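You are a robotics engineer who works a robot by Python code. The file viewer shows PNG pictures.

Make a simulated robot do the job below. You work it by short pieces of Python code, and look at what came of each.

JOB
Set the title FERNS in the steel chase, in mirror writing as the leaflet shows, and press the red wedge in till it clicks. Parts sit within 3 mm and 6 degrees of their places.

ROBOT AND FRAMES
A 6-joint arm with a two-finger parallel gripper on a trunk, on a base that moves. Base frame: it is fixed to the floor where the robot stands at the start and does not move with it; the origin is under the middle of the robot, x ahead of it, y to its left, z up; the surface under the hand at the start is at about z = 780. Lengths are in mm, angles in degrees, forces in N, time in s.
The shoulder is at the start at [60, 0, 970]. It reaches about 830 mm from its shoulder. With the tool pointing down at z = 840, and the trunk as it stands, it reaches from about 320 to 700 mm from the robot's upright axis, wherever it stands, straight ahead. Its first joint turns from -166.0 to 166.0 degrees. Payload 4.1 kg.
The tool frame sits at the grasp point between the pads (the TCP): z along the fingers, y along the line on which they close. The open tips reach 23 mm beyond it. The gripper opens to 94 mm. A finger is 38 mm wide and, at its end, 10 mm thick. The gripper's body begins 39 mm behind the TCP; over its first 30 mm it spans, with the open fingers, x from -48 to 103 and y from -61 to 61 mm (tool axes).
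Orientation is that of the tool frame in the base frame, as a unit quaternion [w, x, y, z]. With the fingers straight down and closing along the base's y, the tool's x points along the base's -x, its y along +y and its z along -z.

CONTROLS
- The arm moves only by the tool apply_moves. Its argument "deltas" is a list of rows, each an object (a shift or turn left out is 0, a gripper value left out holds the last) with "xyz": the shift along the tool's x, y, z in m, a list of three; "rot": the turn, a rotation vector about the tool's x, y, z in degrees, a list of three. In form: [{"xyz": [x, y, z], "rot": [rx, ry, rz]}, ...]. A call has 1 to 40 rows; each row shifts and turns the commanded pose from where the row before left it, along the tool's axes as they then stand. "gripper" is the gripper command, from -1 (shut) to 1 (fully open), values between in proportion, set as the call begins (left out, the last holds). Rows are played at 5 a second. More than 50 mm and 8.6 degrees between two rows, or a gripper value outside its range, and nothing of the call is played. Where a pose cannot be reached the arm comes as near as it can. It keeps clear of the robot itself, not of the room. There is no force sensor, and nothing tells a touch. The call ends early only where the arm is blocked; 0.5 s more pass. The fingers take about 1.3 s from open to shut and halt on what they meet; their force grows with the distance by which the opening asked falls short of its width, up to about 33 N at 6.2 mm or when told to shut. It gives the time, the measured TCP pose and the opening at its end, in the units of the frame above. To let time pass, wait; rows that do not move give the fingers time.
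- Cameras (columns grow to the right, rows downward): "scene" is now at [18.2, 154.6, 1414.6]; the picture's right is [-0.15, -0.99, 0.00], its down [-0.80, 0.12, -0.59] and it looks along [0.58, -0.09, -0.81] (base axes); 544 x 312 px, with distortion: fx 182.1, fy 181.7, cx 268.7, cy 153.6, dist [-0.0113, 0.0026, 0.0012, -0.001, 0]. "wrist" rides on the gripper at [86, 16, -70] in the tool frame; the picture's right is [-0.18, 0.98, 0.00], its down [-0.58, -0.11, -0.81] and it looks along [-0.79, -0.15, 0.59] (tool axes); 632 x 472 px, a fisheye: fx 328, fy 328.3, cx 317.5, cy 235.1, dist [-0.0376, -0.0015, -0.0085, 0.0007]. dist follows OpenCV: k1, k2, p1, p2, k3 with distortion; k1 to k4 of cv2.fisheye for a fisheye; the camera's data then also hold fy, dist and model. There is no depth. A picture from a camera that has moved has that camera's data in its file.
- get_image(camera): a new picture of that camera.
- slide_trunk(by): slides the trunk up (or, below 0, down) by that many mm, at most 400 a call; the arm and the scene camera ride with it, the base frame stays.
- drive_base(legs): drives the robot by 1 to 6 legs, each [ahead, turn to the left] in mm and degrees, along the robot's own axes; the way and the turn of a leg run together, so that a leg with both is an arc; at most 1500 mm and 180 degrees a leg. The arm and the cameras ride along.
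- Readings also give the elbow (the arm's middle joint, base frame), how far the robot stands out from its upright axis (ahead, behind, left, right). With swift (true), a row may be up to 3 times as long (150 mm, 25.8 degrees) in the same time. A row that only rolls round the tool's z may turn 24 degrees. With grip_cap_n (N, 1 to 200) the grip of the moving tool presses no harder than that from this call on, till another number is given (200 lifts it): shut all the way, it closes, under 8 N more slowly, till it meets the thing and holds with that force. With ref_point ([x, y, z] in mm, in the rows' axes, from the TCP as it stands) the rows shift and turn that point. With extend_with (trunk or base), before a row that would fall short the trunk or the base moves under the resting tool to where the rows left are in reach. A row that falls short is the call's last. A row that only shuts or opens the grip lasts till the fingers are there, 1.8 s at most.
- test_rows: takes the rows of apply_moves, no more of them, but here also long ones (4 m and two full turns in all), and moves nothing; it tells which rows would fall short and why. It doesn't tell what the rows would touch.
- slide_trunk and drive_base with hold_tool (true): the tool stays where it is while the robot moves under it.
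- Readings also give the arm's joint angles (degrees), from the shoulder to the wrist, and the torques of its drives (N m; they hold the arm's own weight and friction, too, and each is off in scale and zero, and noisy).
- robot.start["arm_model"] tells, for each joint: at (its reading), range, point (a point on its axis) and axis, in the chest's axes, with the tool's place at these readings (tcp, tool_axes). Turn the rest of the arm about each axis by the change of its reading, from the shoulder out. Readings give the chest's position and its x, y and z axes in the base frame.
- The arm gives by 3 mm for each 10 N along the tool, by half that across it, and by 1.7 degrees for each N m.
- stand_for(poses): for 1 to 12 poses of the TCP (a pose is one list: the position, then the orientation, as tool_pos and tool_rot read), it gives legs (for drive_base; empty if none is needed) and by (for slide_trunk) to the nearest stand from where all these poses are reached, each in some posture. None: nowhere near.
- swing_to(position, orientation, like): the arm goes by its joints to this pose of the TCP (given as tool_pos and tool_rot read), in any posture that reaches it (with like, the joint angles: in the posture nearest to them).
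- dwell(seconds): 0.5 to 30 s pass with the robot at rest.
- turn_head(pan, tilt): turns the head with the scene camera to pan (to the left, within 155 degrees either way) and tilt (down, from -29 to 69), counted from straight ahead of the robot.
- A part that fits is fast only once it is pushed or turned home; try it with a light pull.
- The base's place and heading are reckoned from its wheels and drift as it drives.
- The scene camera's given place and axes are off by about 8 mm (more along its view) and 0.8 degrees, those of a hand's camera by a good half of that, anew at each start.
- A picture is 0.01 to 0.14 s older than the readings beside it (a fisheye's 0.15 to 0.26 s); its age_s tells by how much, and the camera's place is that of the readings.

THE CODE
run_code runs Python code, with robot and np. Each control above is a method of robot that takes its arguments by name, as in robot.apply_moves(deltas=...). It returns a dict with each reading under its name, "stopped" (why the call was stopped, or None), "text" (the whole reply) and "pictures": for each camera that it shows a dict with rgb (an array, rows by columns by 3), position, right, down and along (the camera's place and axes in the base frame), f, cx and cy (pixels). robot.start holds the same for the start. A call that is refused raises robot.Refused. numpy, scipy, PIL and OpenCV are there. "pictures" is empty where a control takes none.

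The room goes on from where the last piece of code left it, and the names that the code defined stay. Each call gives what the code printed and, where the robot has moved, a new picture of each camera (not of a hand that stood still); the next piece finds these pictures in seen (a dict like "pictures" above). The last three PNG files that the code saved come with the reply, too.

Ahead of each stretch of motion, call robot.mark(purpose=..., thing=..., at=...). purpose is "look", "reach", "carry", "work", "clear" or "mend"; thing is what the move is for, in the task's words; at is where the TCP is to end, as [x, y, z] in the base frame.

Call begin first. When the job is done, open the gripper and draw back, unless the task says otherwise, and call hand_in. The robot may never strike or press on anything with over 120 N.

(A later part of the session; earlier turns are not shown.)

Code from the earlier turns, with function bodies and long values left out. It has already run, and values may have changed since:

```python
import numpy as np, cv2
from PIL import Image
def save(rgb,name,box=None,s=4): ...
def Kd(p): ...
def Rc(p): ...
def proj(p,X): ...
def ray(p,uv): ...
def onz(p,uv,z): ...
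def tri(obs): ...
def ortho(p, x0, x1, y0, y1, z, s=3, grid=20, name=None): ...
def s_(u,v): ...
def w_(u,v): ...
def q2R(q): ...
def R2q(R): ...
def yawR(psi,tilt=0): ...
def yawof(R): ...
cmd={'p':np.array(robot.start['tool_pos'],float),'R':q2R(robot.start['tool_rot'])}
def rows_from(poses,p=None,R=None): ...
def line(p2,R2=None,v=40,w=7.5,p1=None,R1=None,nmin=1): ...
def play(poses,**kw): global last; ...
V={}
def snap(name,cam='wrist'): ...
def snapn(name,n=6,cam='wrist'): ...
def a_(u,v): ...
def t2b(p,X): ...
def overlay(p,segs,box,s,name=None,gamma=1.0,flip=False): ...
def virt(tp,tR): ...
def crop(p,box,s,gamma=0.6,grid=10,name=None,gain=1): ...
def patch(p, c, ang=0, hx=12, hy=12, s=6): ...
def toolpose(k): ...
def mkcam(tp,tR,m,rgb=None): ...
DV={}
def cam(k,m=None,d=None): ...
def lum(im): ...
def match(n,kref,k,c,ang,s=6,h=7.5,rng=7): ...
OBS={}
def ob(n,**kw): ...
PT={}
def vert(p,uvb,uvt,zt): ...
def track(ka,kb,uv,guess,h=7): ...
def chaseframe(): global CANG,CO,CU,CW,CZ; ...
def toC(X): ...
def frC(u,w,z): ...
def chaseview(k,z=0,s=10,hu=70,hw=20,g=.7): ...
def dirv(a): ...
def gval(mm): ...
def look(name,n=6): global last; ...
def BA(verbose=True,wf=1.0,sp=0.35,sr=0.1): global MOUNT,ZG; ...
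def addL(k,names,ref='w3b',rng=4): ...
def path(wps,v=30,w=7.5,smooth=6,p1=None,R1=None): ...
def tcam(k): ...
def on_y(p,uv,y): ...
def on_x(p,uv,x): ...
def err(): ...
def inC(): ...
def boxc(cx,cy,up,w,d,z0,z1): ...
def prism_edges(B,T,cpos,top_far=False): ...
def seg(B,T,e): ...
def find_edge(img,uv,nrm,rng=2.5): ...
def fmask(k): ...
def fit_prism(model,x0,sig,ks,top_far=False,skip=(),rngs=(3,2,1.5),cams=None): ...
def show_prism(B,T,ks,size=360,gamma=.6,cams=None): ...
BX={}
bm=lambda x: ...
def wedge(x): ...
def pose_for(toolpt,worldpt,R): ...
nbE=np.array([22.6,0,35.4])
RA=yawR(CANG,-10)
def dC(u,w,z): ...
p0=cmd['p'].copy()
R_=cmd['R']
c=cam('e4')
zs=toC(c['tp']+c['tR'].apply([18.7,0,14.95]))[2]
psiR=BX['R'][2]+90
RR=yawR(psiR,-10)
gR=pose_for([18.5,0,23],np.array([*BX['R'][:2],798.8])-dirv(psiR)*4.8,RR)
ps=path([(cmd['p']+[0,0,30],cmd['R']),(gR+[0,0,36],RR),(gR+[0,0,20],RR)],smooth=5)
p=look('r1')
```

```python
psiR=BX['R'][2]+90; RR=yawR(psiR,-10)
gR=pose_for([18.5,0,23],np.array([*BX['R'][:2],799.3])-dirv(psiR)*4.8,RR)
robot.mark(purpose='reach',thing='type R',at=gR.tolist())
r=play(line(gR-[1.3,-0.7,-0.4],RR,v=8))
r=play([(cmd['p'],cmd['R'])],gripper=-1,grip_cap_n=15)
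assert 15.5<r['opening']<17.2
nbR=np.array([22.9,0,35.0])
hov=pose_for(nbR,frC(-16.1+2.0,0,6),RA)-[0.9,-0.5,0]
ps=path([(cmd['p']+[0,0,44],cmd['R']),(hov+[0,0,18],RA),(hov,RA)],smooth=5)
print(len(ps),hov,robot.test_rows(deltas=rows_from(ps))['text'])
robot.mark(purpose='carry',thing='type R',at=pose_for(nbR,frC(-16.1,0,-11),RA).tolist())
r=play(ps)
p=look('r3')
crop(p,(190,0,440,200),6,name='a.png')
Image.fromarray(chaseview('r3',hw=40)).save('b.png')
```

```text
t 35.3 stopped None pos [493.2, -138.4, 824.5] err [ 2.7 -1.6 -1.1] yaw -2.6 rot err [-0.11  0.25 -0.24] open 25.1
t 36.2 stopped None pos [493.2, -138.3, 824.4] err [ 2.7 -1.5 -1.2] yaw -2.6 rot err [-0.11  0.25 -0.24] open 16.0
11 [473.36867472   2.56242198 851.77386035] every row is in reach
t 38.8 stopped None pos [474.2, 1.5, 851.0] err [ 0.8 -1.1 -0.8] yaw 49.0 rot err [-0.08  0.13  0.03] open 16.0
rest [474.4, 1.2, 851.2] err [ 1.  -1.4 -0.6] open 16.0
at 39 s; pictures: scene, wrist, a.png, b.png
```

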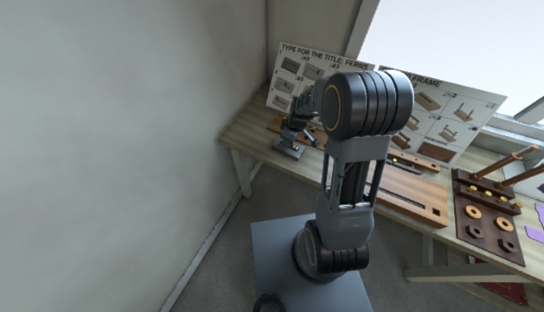

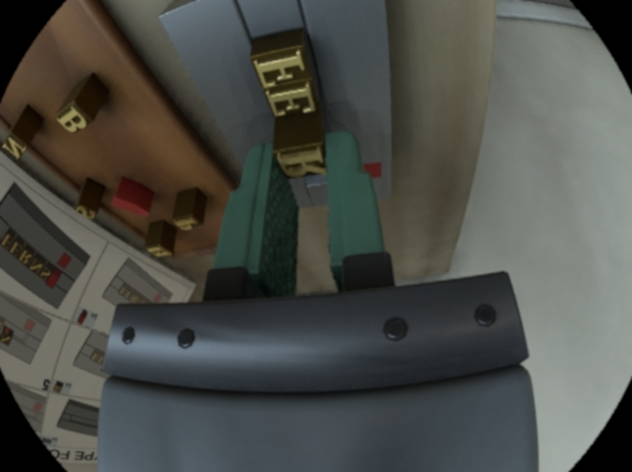

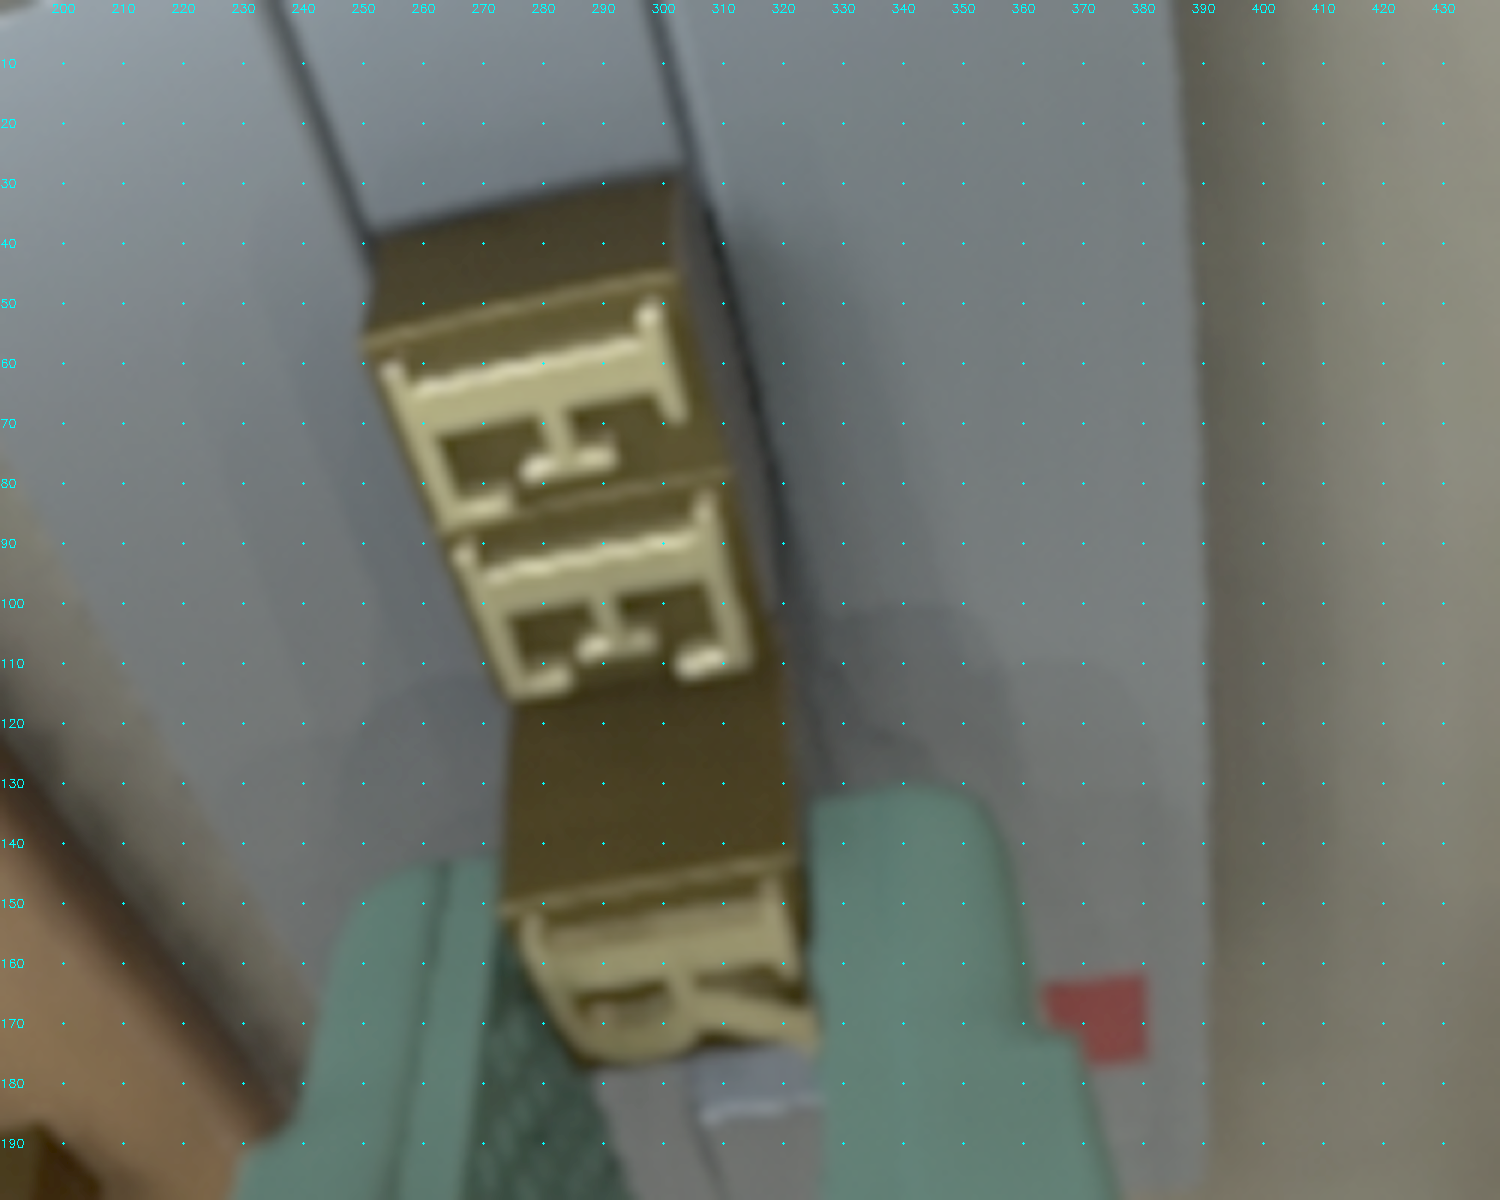

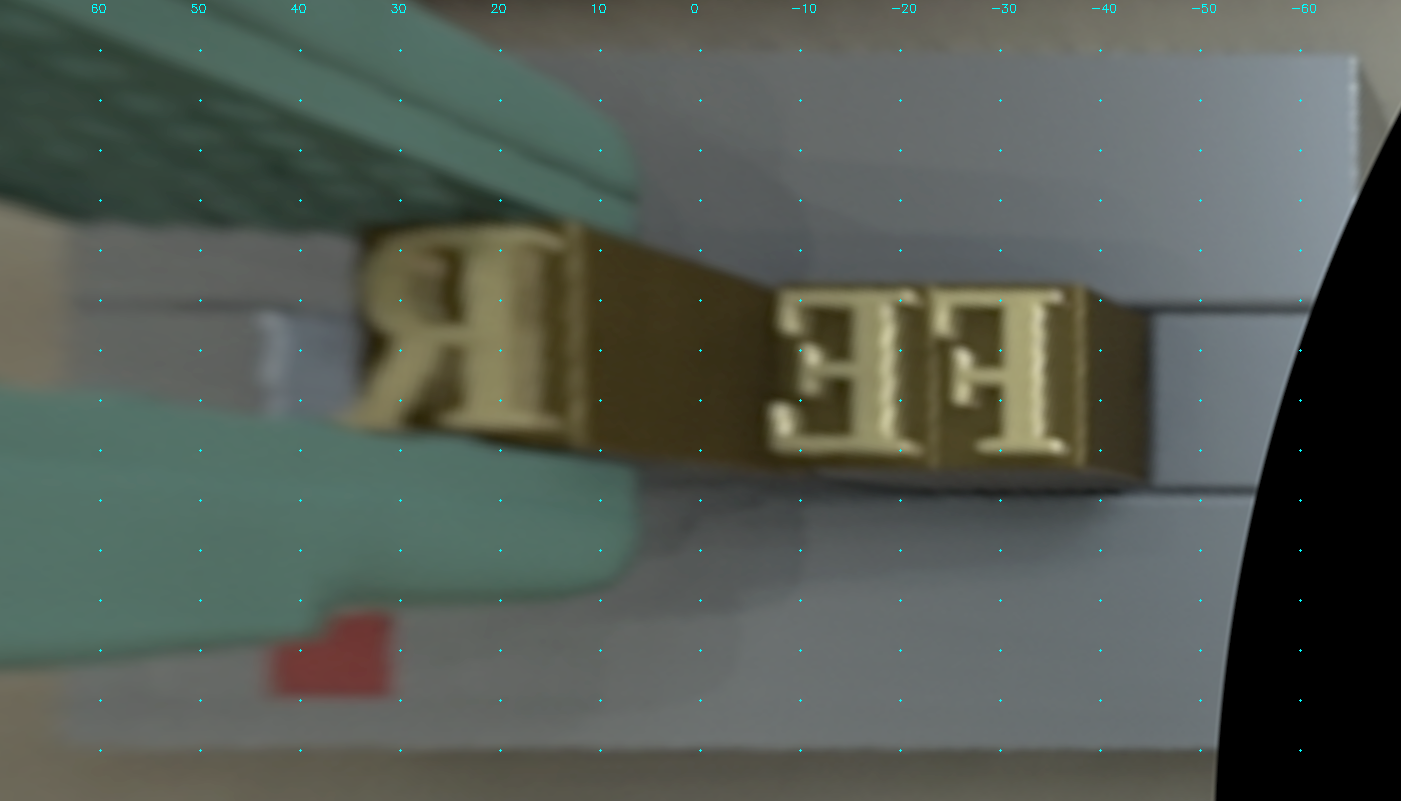

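```python
ob('Cr3',r3=(380.5,161.7));ob('Cr4',r3=(380.8,176))
addL('r3','BNPH'); BA(False); chaseframe(); print(DV['r3'])
c=cam('r3'); ct=tcam('r3')
print(on_y(ct,(272.5,151.3),-8.2),on_y(ct,(323,142.3),8.2), on_x(ct,(272.5,151.3),20),on_x(ct,(323,142.3),20))
print('F shoulder',toC(onz(c,[(249.5,57),(302.3,45.3)],CZ+9.9)),'E shoulder',toC(onz(c,[(262.5,88.5),(311.5,78.3)],CZ+9.9)),'E far',toC(onz(c,[(275,116.3),(314.5,111)],CZ+12.1)))
dn=np.array([np.sin(np.radians(10)),0,np.cos(np.radians(10))])
shR=on_x(ct,(297.7,146.6),20.0); nbR=shR+21*dn; print(shR,nbR,toC(c['tp']+c['tR'].apply(nbR)),'err',c['tp']-cmd['p'])
Image.fromarray(chaseview('r3',hw=40)).save('b.png')
```

```text
B [ 71.1 120.4] 0.98 [-0.1 -1.2]
N [ 12.5 146.8] 0.95 [ 0.2 -1.3]
P [183.9 223.7] 0.88 [-0.2 -1.3]
H [157.4 251.2] 0.78 [-0.5 -1.4]
mount [-1.54  1.31  0.98 -0.47 -0.27 -0.11] sd [0.2  0.14 0.44 0.05 0.07 0.08] fing [ -0.78   0.89  -0.07 -28.83] z {'C': 807.22, 'L': 808.38, 'T': 784.73, 'U': 804.99} [0.46 0.44 0.87 0.81]
chase [472.71   0.21 807.22] ang 48.96
[-0.01862541  0.20054892  0.40385301 -0.00765084 -0.08565836  0.04528483]
[20.47038152 -8.2        14.48774296] [19.06174189  8.2        16.75377986] [20.         -8.39141735 15.10112831] [20.          8.33629112 15.52406786]
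F shoulder [[-43.04753322   8.64700476   9.9       ]
 [-43.12847655  -7.80374786   9.9       ]] E shoulder [[-29.48555075   8.51196245   9.9       ]
 [-29.76625389  -7.99204376   9.9       ]] E far [[-17.76505076   7.36269638  12.1       ]
 [-16.97395582  -6.49505301  12.1       ]]
[20.          0.06337559 15.31623906] [23.64661173  0.06337559 35.99720187] [-15.37746427  -0.17775812   5.26638283] err [ 0.36581392 -0.99708886  0.25191311]
at 39 s; pictures: b.png
```

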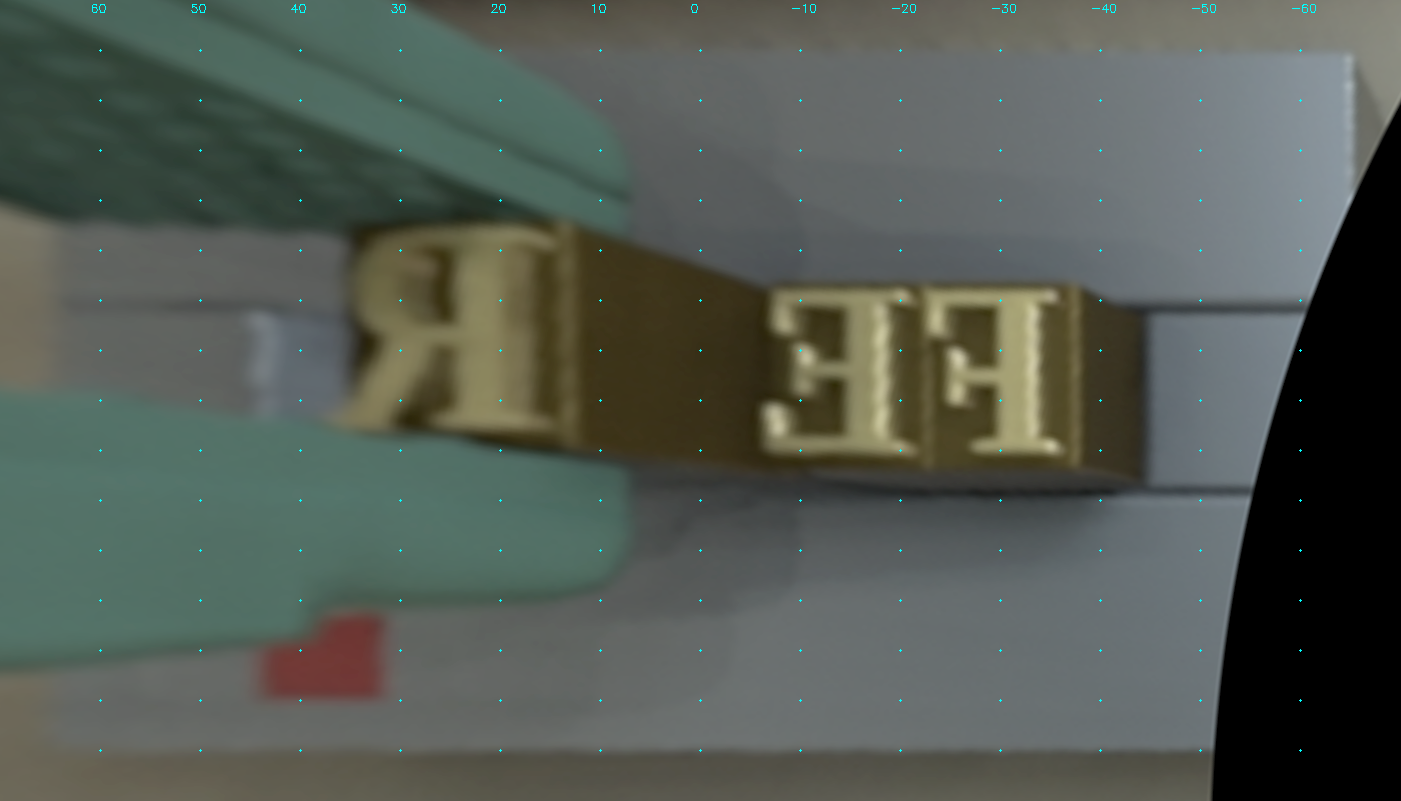

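```python
p0=cmd['p'].copy(); R_=cmd['R']
ps=[(p0+dC(*d),R_) for d in[(0.7,0.1,-2.5),(0.9,0.2,-7.5),(0.9,0.2,-12.5),(0.4,0.2,-15.2),(-1.2,0.2,-15.8)]]
robot.mark(purpose='carry',thing='type R',at=ps[-1][0].tolist())
r=play(ps)
p=look('r4'); print(p['tq'],V['r3']['tq'])
c=cam('r4'); print('R near bottom',toC(c['tp']+c['tR'].apply(nbR)))
crop(p,(160,0,410,220),6,name='a.png')
```

```text
t 40.6 stopped None pos [474.3, 1.6, 834.6] err [ 1.6  0.1 -1.4] yaw 48.9 rot err [-0.07  0.14 -0.08] open 16.0
rest [474.5, 1.4, 834.5] err [ 1.8 -0.1 -1.5] open 16.0
[0.75, -13.16, -0.07, -5.95, -0.17, -0.04, -0.07] [0.16, -13.12, 0.13, -6.59, 0.13, -0.13, -0.01]
R near bottom [-15.21738104   0.47986567 -12.40641465]
at 41 s; pictures: scene, wrist, a.png
```

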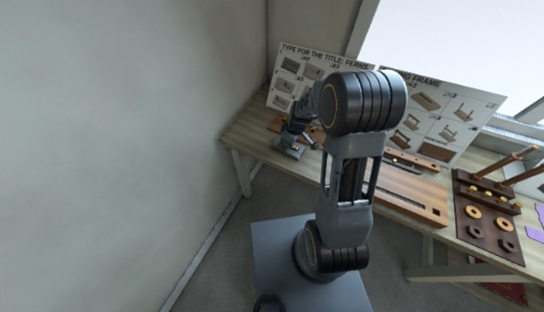

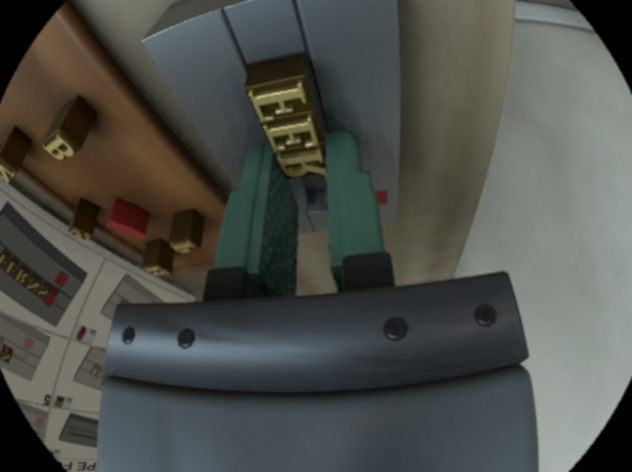

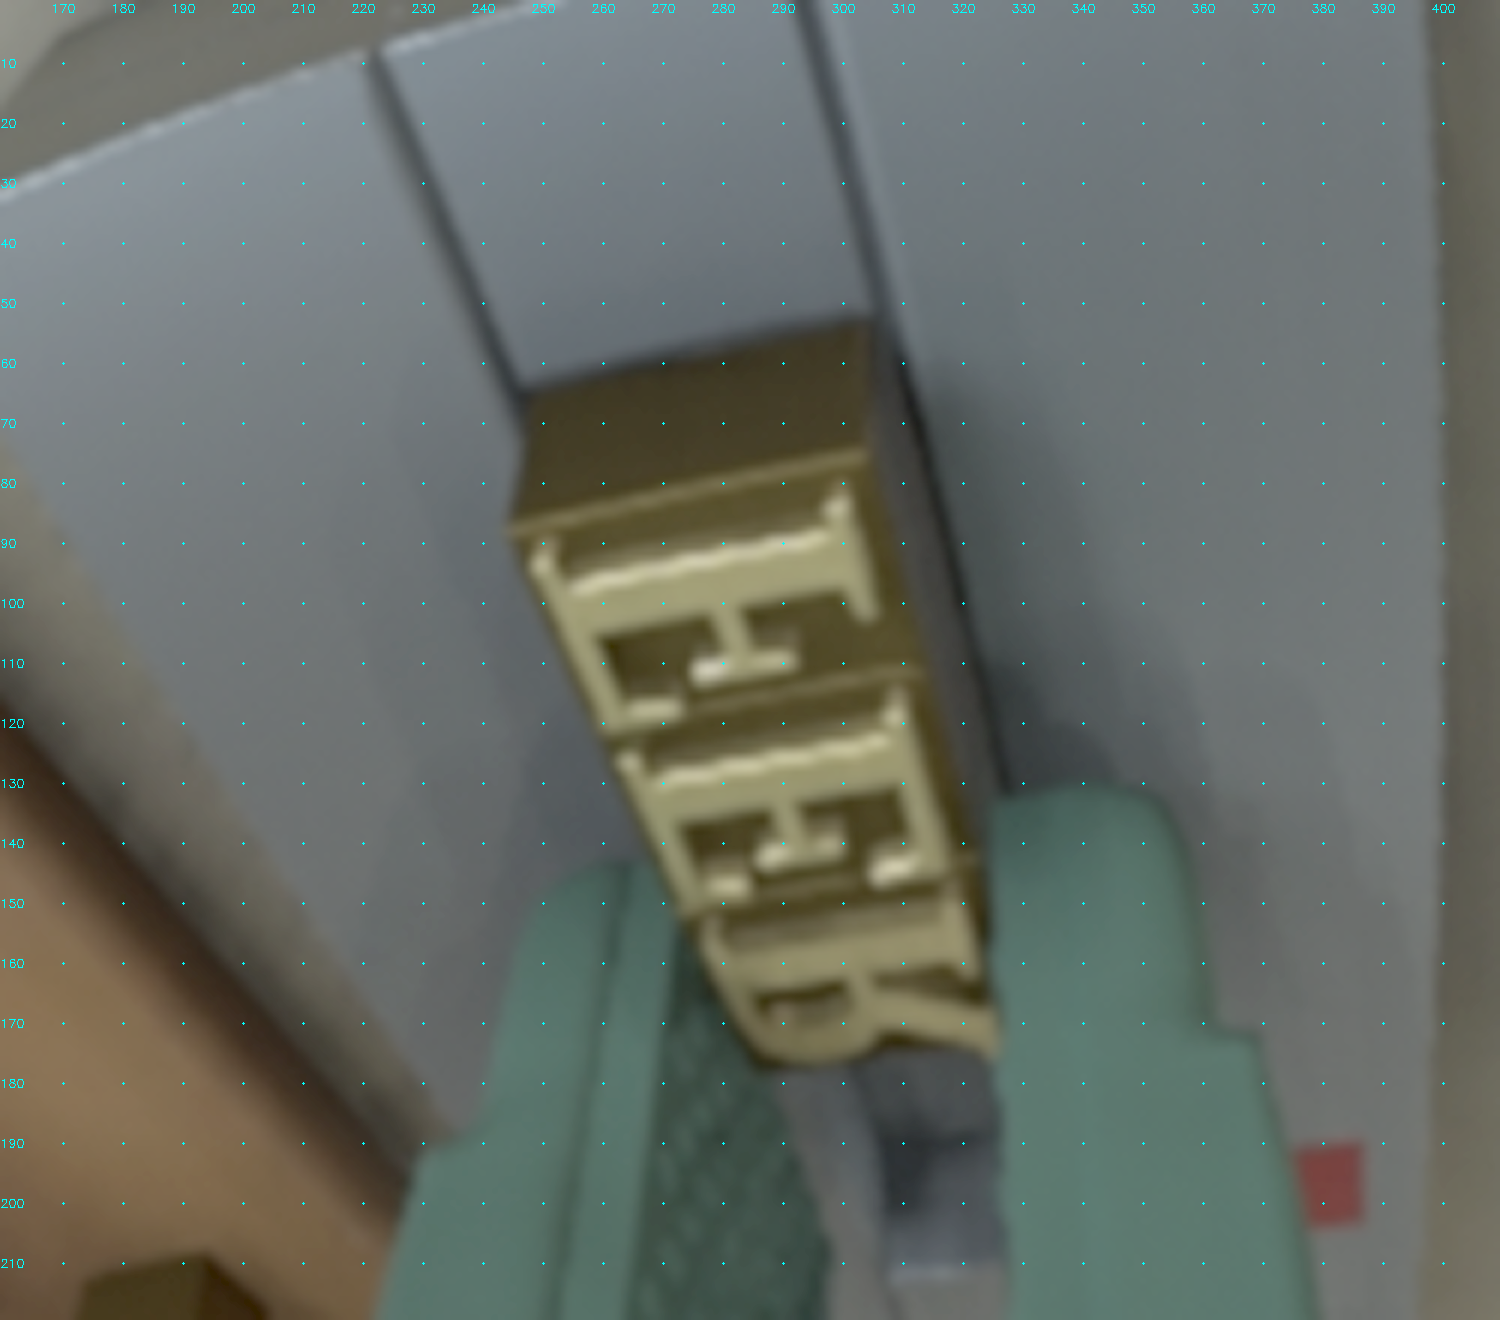

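```python
robot.mark(purpose='clear',thing='type R',at=(cmd['p']+[0,0,25]).tolist())
r=play([(cmd['p']+dC(0.5,0,0.6),cmd['R'])],gripper=gval(25))
BX['N']=fit_prism(bm,BX['N'],[2,2,5,2,.5,.7,1],['w3b','f1','f3','f4','e1','e2'])
psiN=BX['N'][2]-90; RN=yawR(psiN)
gN=pose_for([-11.8,0,23],np.array([*BX['N'][:2],799.6]),RN); print(gN)
robot.mark(purpose='reach',thing='type N',at=gN.tolist())
ps=path([(cmd['p']+[0,0,30],cmd['R']),(gN+[-1.5,0.7,36],RN),(gN+[-1.5,0.7,20],RN)],smooth=5)
print(robot.test_rows(deltas=rows_from(ps))['text'])
r=play(ps)
p=look('n1')
addL('n1','BNSPH'); BA(False); chaseframe(); print(DV['n1'],cam('n1')['tp']-cmd['p'])
BX['N']=fit_prism(bm,BX['N'],[2,2,5,2,.5,.7,1],['f3','f4','e1','n1'])
Image.fromarray(show_prism(*bm(BX['N']),['f3','e1','n1'],450)).save('b.png')
im=np.hstack([patch(cam(k),PT['LS'],-106,11,11,16) for k in ['w3b','e1','n1']]+[patch(cam('n1'),PT['LN'],58,11,11,16)]); Image.fromarray((255*(im/255.)**.7).astype(np.uint8)).save('c.png')
```

```text
t 42.3 stopped None pos [474.9, 1.5, 837.0] err [ 1.8 -0.4  0.4] yaw 48.8 rot err [ 0.04  0.19 -0.07] open 25.3
fit [ 557.13 -137.15   58.28   16.76   16.26  785.12  806.14] sd [0.1  0.3  0.74 0.17 0.14 0.23 0.19] n 259 rms 0.32
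[ 547.08919382 -130.94520851  822.6       ]
every row is in reach
t 45.6 stopped None pos [546.9, -131.9, 841.4] err [ 1.3 -1.7 -1.2] yaw -31.7 rot err [ 0.33 -0.09  0.04] open 25.3
rest [546.8, -131.8, 841.7] err [ 1.2 -1.6 -0.9] open 25.3
B [333.5  56.8] 0.88 [-0.9 -1.1]
N [315.5 177.7] 0.79 [ 0.3 -0.9]
S [476.7 183. ] 0.96 [-0.2 -0.4]
P [577.6  83. ] 0.96 [-0.1 -0.3]
H [584.2 166.6] 0.95 [-0.3 -0.3]
mount [-1.56  1.33  0.97 -0.47 -0.27 -0.09] sd [0.19 0.13 0.43 0.05 0.07 0.08] fing [ -0.79   0.89  -0.1  -28.85] z {'C': 807.22, 'L': 808.37, 'T': 784.72, 'U': 804.99} [0.46 0.44 0.87 0.81]
chase [472.71   0.22 807.22] ang 48.93
[ 0.19810578 -0.0488352   0.15932037 -0.02573995  0.01037861  0.01249675] [ 1.12672865 -1.28440749 -1.09565002]
fit [ 557.27 -137.69   57.26   17.11   16.12  784.67  805.81] sd [0.1  0.17 0.63 0.21 0.15 0.19 0.14] n 174 rms 0.32
at 46 s; pictures: scene, wrist, b.png, c.png
```

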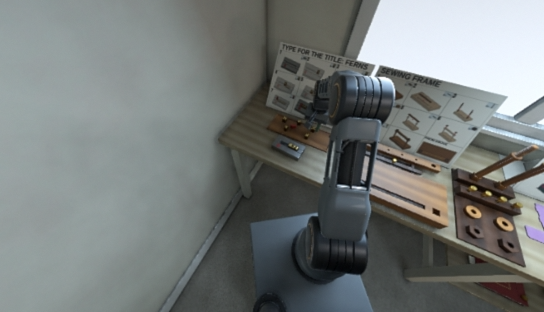

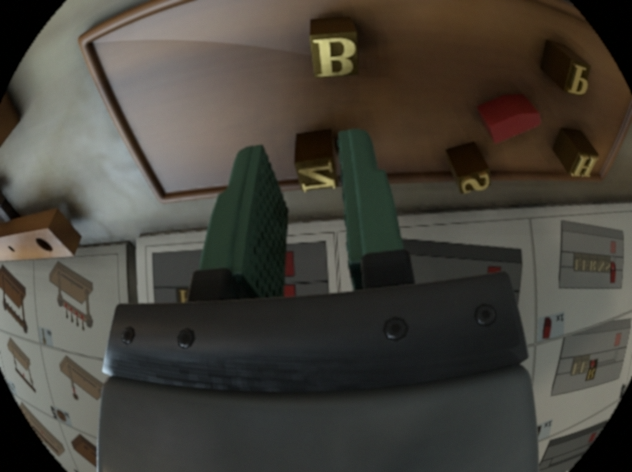

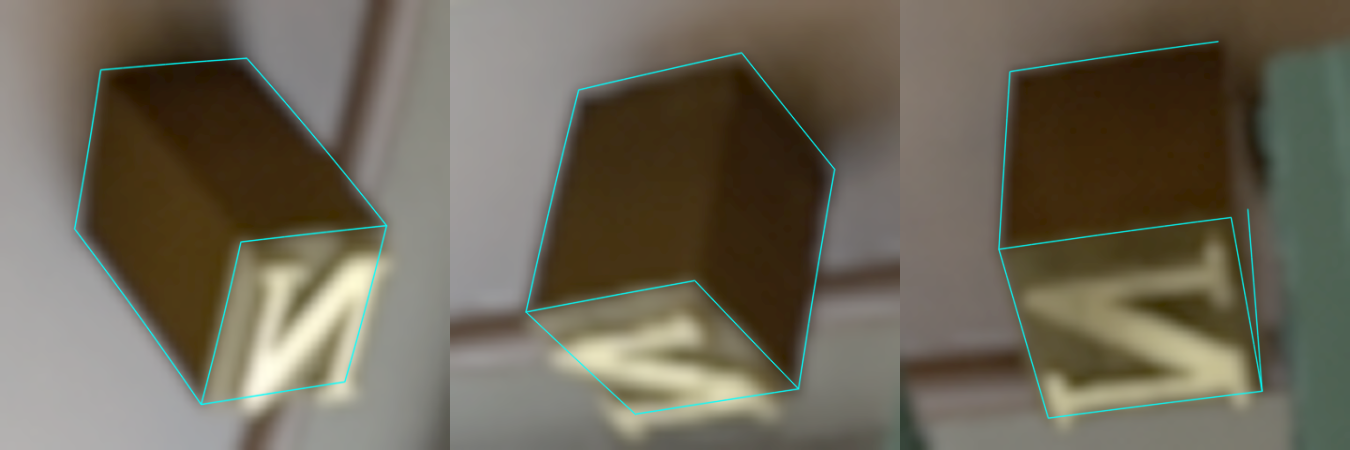

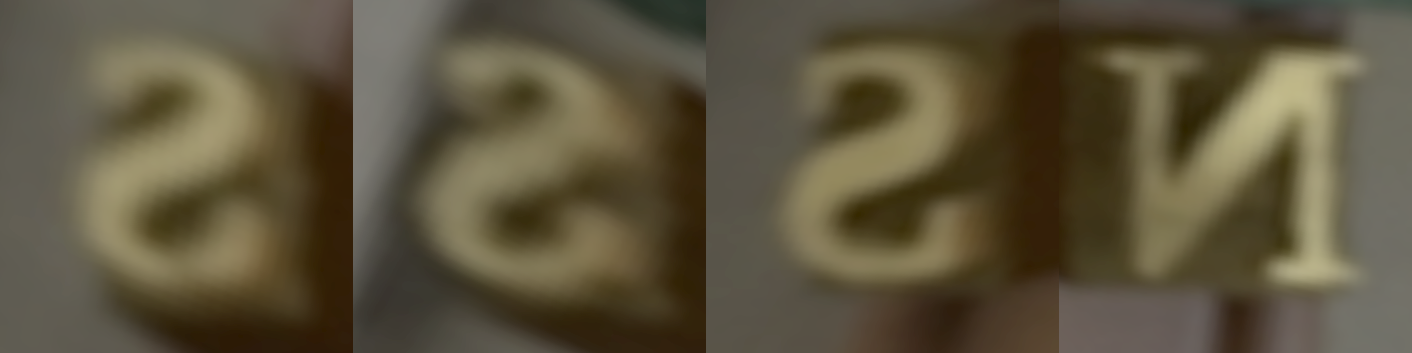

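```python
psiN=BX['N'][2]-90+0.4; RN=yawR(psiN)
gN=pose_for([-11.6,0,23],np.array([*BX['N'][:2],799.6]),RN)
robot.mark(purpose='reach',thing='type N',at=gN.tolist())
r=play(line(gN-[1.2,-1.2,-0.9],RN,v=8))
r=play([(cmd['p'],cmd['R'])],gripper=-1,grip_cap_n=15)
assert 15.5<r['opening']<17.2
p=look('n2')
addL('n2','BSPH'); BA(False); chaseframe()
B,T=bm(BX['N']); c=cam('n2'); NT=c['tR'].inv().apply(np.vstack([B,T])-c['tp']); print(np.round(NT,1))
Image.fromarray(np.hstack([show_prism(B,T,['n2'],600)])).save('c.png')
nbN=np.array([np.sort(NT[:4,0])[:2].mean(),0,NT[:4,2].mean()]); print(nbN)
RB=yawR(CANG-180)
hov=pose_for(nbN,frC(0.0+2.0,0,6),RB)-[0.9,0,0]
ps=path([(cmd['p']+[0,0,46],cmd['R']),(hov+[0,0,18],RB),(hov,RB)],smooth=5)
print(len(ps),hov,robot.test_rows(deltas=rows_from(ps))['text'])
robot.mark(purpose='carry',thing='type N',at=pose_for(nbN,frC(0,0,-11),RB).tolist())
r=play(ps)
p=look('n3')
crop(p,(190,0,440,260),5,name='a.png')
Image.fromarray(chaseview('n3',hw=40)).save('b.png')
```

```text
t 47.0 stopped None pos [546.9, -130.6, 822.0] err [ 0.6 -0.3 -1.5] yaw -32.2 rot err [0.25 0.05 0.18] open 25.3
t 48.3 stopped None pos [547.5, -130.9, 823.7] err [ 1.2 -0.6  0.2] yaw -32.2 rot err [0.25 0.05 0.18] open 16.5
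rest [547.6, -130.9, 823.8] err [ 1.3 -0.6  0.3] open 16.5
B [332.   81.6] 0.88 [0.  2.4]
S [487.7 212.1] 0.93 [0.  1.7]
P [600.  106.4] 0.94 [0.2 2.3]
H [599.2 190.8] 0.95 [-0.4  1.7]
mount [-1.49  1.33  0.99 -0.46 -0.28 -0.1 ] sd [0.19 0.13 0.43 0.05 0.06 0.08] fing [ -0.76   0.9   -0.07 -28.83] z {'C': 807.22, 'L': 808.38, 'T': 784.72, 'U': 805.0} [0.46 0.44 0.87 0.81]
chase [472.72   0.19 807.22] ang 48.95
[[ -4.    7.2  38.7]
 [-21.1   7.   38.7]
 [-20.9  -9.1  38.6]
 [ -3.8  -8.9  38.7]
 [ -3.9   7.3  17.6]
 [-21.    7.1  17.6]
 [-20.9  -9.   17.5]
 [ -3.8  -8.8  17.6]]
[-20.99864689   0.          38.6934016 ]
17 [486.9252977   17.53191976 851.90898809] every row is in reach
t 52.7 stopped None pos [487.4, 16.2, 850.9] err [ 0.5 -1.3 -1. ] yaw -131.0 rot err [-0.1  -0.05  0.08] open 16.5
rest [487.6, 16.3, 850.9] err [ 0.7 -1.2 -1. ] open 16.5
at 53 s; pictures: scene, wrist, c.png, a.png, b.png
```

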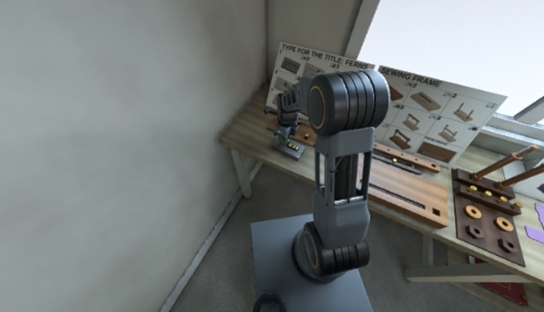

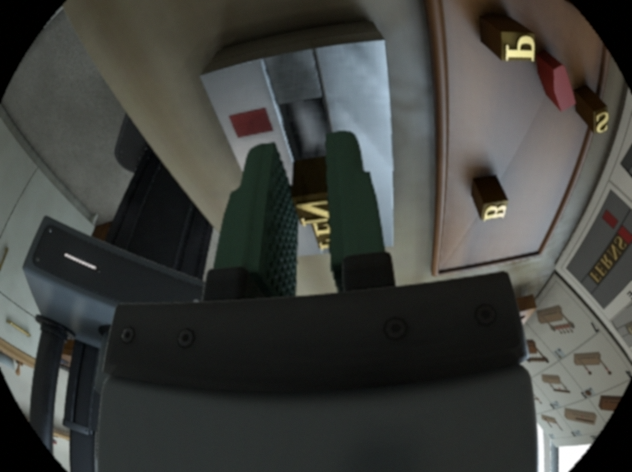

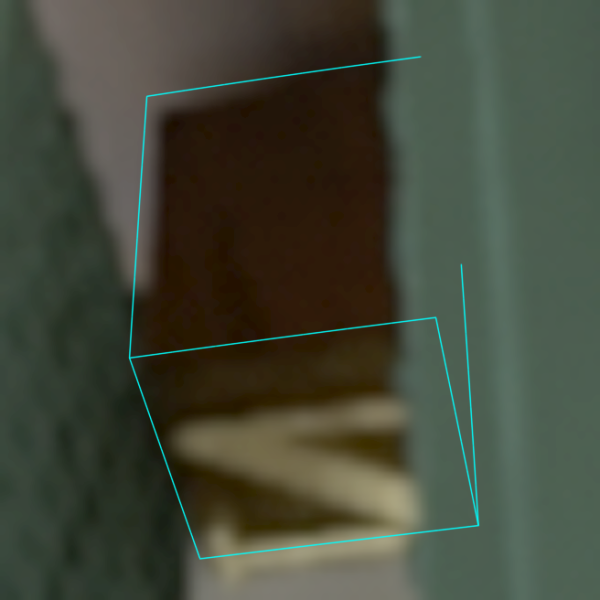

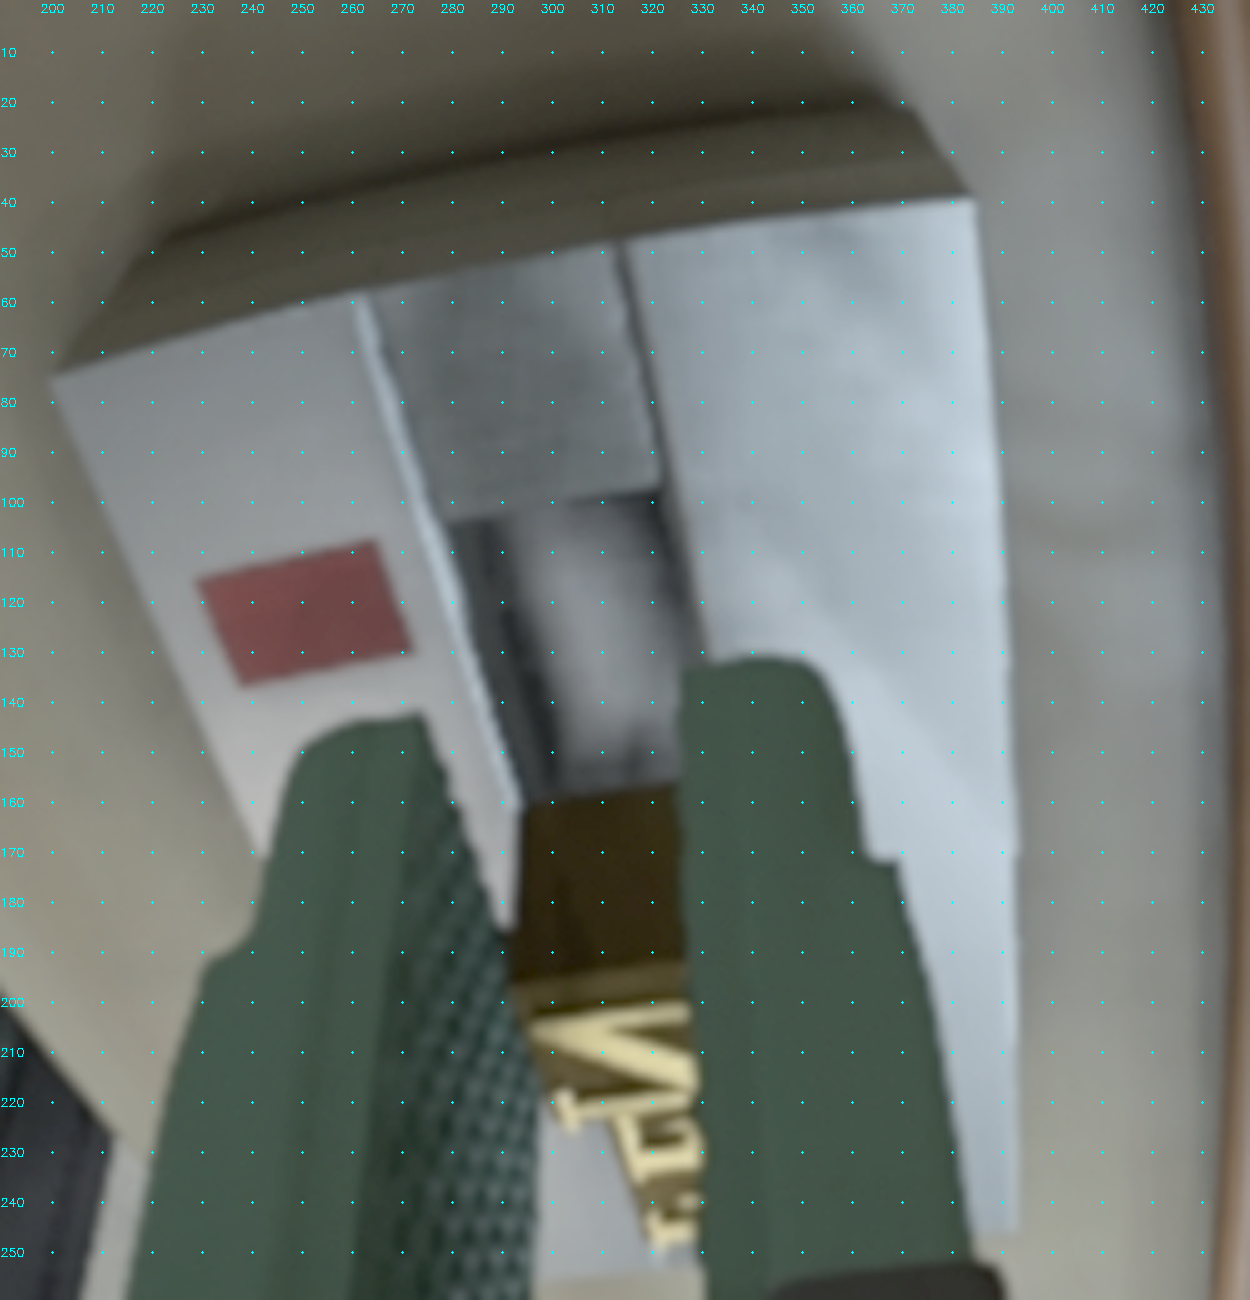

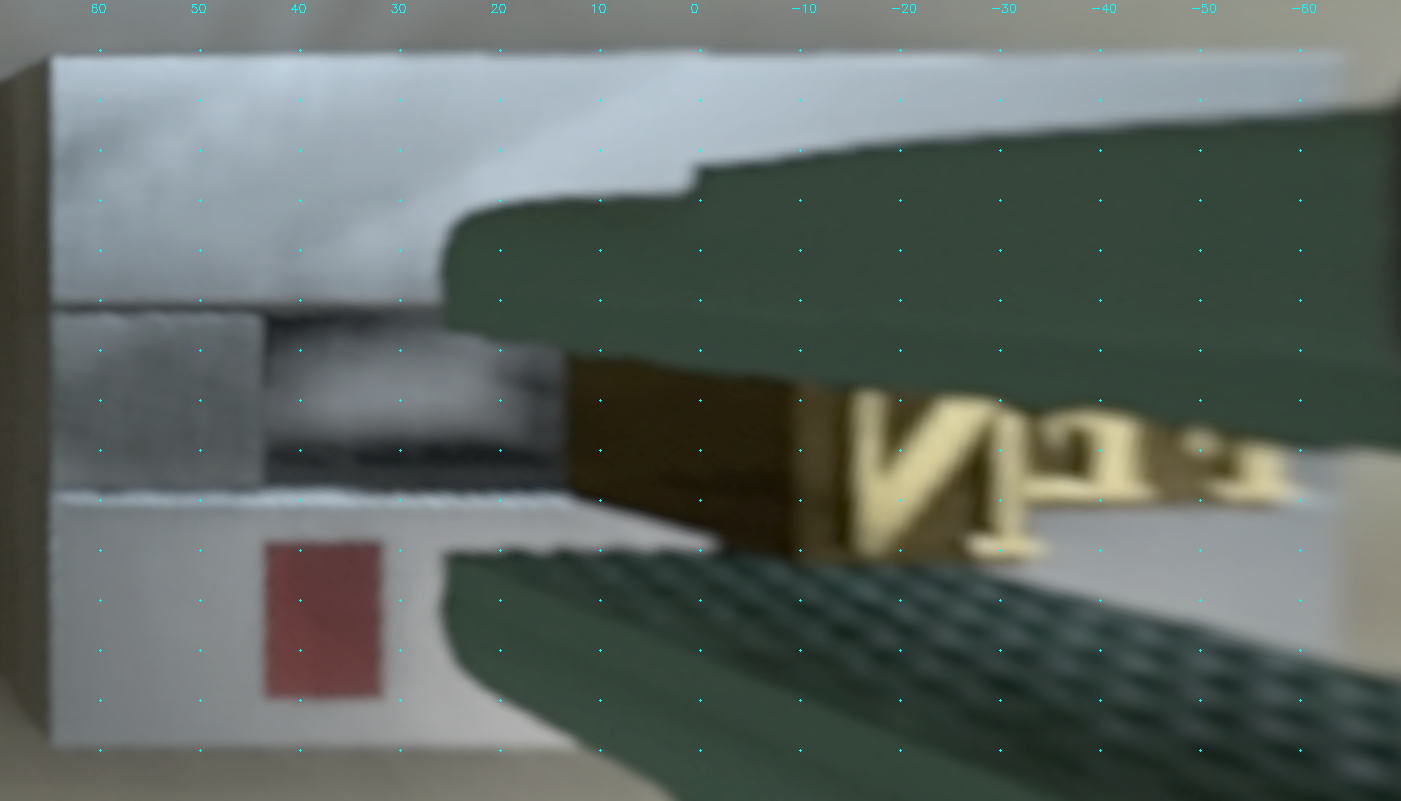

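```python
ob('Cnl',n3=(199.2,75.2));ob('Cfl',n3=(384.5,39.2));ob('Cr4',n3=(228.3,115.2));ob('Cr2',n3=(264.8,107.2));ob('Cr1',n3=(272.5,130.4));ob('Cr3',n3=(237.7,137.3));ob('Cfr',n3=(393.3,246))
addL('n3','BPS'); BA(False); chaseframe(); print(DV['n3'])
for n in PT:
    if n[0]=='C': print(n,np.round(toC(PT[n]),1),end='; ')
c=cam('n3'); ct=tcam('n3')
print('\n',on_y(ct,(293.8,160.2),-8.2),on_y(ct,(291.3,196.3),-8.2))
for x in(-3.5,-4,-4.5,-5,-5.5): print(x,on_x(ct,(293.8,160.2),x),on_x(ct,(320,156.8),x),on_x(ct,(310,193.8),x))
print('tcp',toC(c['tp']),'err',c['tp']-cmd['p'], c['tR'].apply([0,0,1]),yawof(c['tR']))
a=crop(V['n2'],(270,140,350,240),8);b=crop(V['n3'],(270,140,350,240),8); Image.fromarray(np.hstack([a,b])).save('a.png')
```

```text
B [495.  212.7] 0.97 [-0.8 -0.5]
P [523.2  50.5] 0.98 [-2.1 -0.2]
S [601.7 121.3] 0.98 [-0.9 -0.8]
mount [-1.47  1.33  0.91 -0.46 -0.26 -0.11] sd [0.18 0.13 0.43 0.04 0.06 0.07] fing [ -0.75   0.91  -0.06 -28.86] z {'C': 807.21, 'L': 808.37, 'T': 784.62, 'U': 804.94} [0.45 0.43 0.86 0.81]
chase [472.64   0.16 807.21] ang 48.99
[ 0.24206998 -0.03054473  0.53123748  0.04107557 -0.07835498 -0.05932028]
Cfr [-64.8  35.1  -0. ]; Cfl [64.9 35.  -0. ]; Cnl [ 65.  -34.6  -0. ]; Cnr [-64.9 -35.1   0. ]; CG1 [64.9 -9.1  0. ]; CG2 [65.   9.1  0. ]; Cr1 [ 31.7 -14.    0. ]; Cr2 [ 43.7 -13.8   0. ]; Crc [ 37.7 -21.9   0. ]; Cr3 [ 31.7 -29.8   0. ]; Cr4 [ 43.8 -29.8   0. ]; CG3 [-64.9  -9.1  -0. ]; CG4 [-65.    9.1   0. ]; 
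 [-4.96124821 -8.2        38.84801785] [-4.59480568 -8.2        17.22473197]
-3.5 [-3.5        -7.77543043 37.0874457 ] [-3.5        3.4428903 36.7069178] [-3.5        -0.66400208 16.1121721 ]
-4 [-4.         -7.92070677 37.68986633] [-4.          3.36172555 37.30716376] [-4.         -0.7686373  16.59472114]
-4.5 [-4.5        -8.0659831  38.29228697] [-4.5         3.2805608  37.90740972] [-4.5        -0.87327253 17.07727017]
-5 [-5.         -8.21125944 38.89470761] [-5.          3.19939605 38.50765567] [-5.         -0.97790776 17.55981921]
-5.5 [-5.5        -8.35653577 39.49712824] [-5.5         3.1182313  39.10790163] [-5.5        -1.08254299 18.04236824]
tcp [22.65544989  0.14324919 43.91550084] err [ 0.68884197 -0.37013931 -0.78396136] [ 0.00166138 -0.00121752 -0.99999788] -130.89448790726914
at 53 s; pictures: a.png
```

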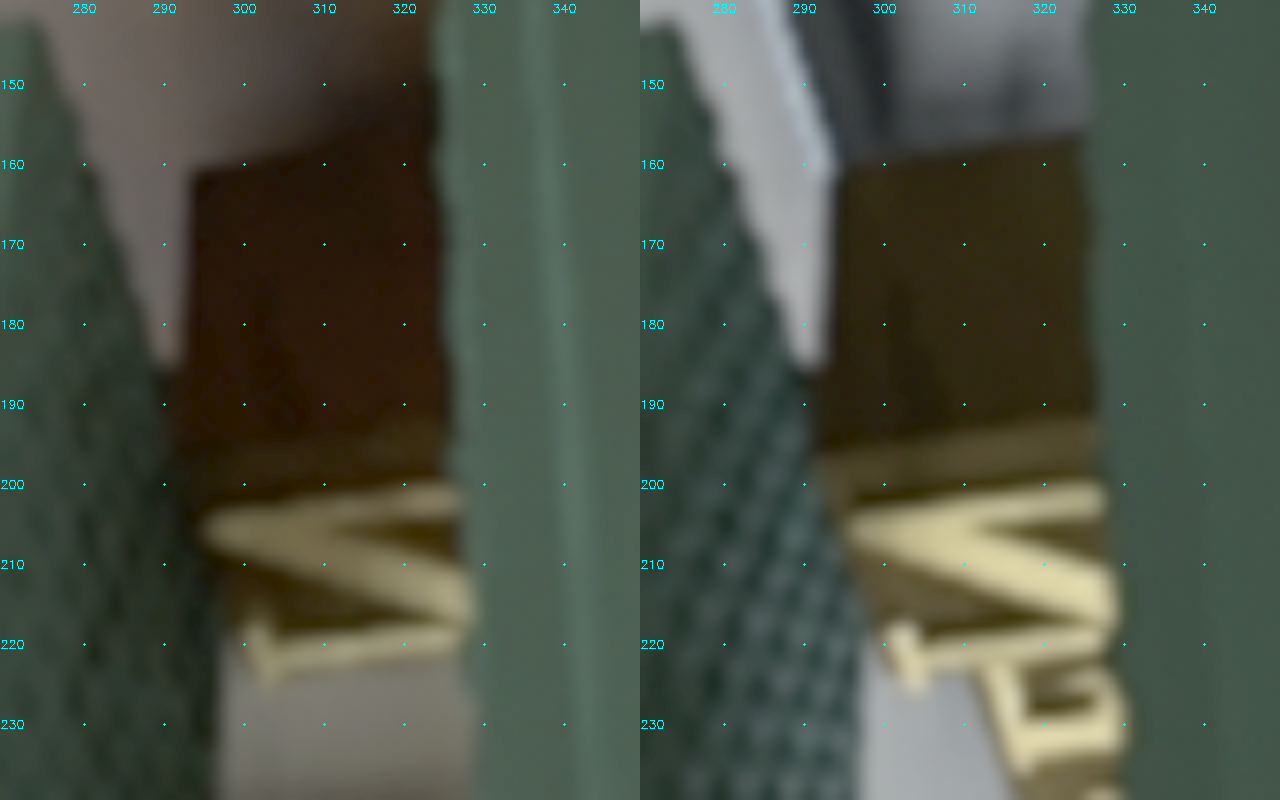

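```python
p0=cmd['p'].copy(); R_=cmd['R']
ps=[(p0+dC(*d),R_) for d in[(0.3,0,-2.5),(0.4,0,-7.5),(0.4,0,-12.5),(-0.2,0,-15.4),(-1.9,0,-16.0)]]
robot.mark(purpose='carry',thing='type N',at=ps[-1][0].tolist())
r=play(ps)
p=look('n4'); print(p['tq'],V['n3']['tq'])
c=cam('n4'); print('tcp',toC(c['tp']))
crop(p,(170,40,420,300),5,name='a.png')
Image.fromarray(chaseview('n4',hw=40)).save('b.png')
```

```text
t 54.5 stopped None pos [486.4, 16.7, 834.4] err [ 0.7  0.6 -1.5] yaw -131.0 rot err [0.   0.   0.08] open 16.5
rest [486.4, 16.7, 834.4] err [ 0.7  0.6 -1.5] open 16.5
[1.07, -14.35, 0.04, -6.7, -0.29, -0.17, -0.06] [0.11, -14.25, -0.13, -6.86, 0.02, -0.08, -0.04]
tcp [21.62773816 -0.2745513  27.63848307]
at 55 s; pictures: scene, wrist, a.png, b.png
```

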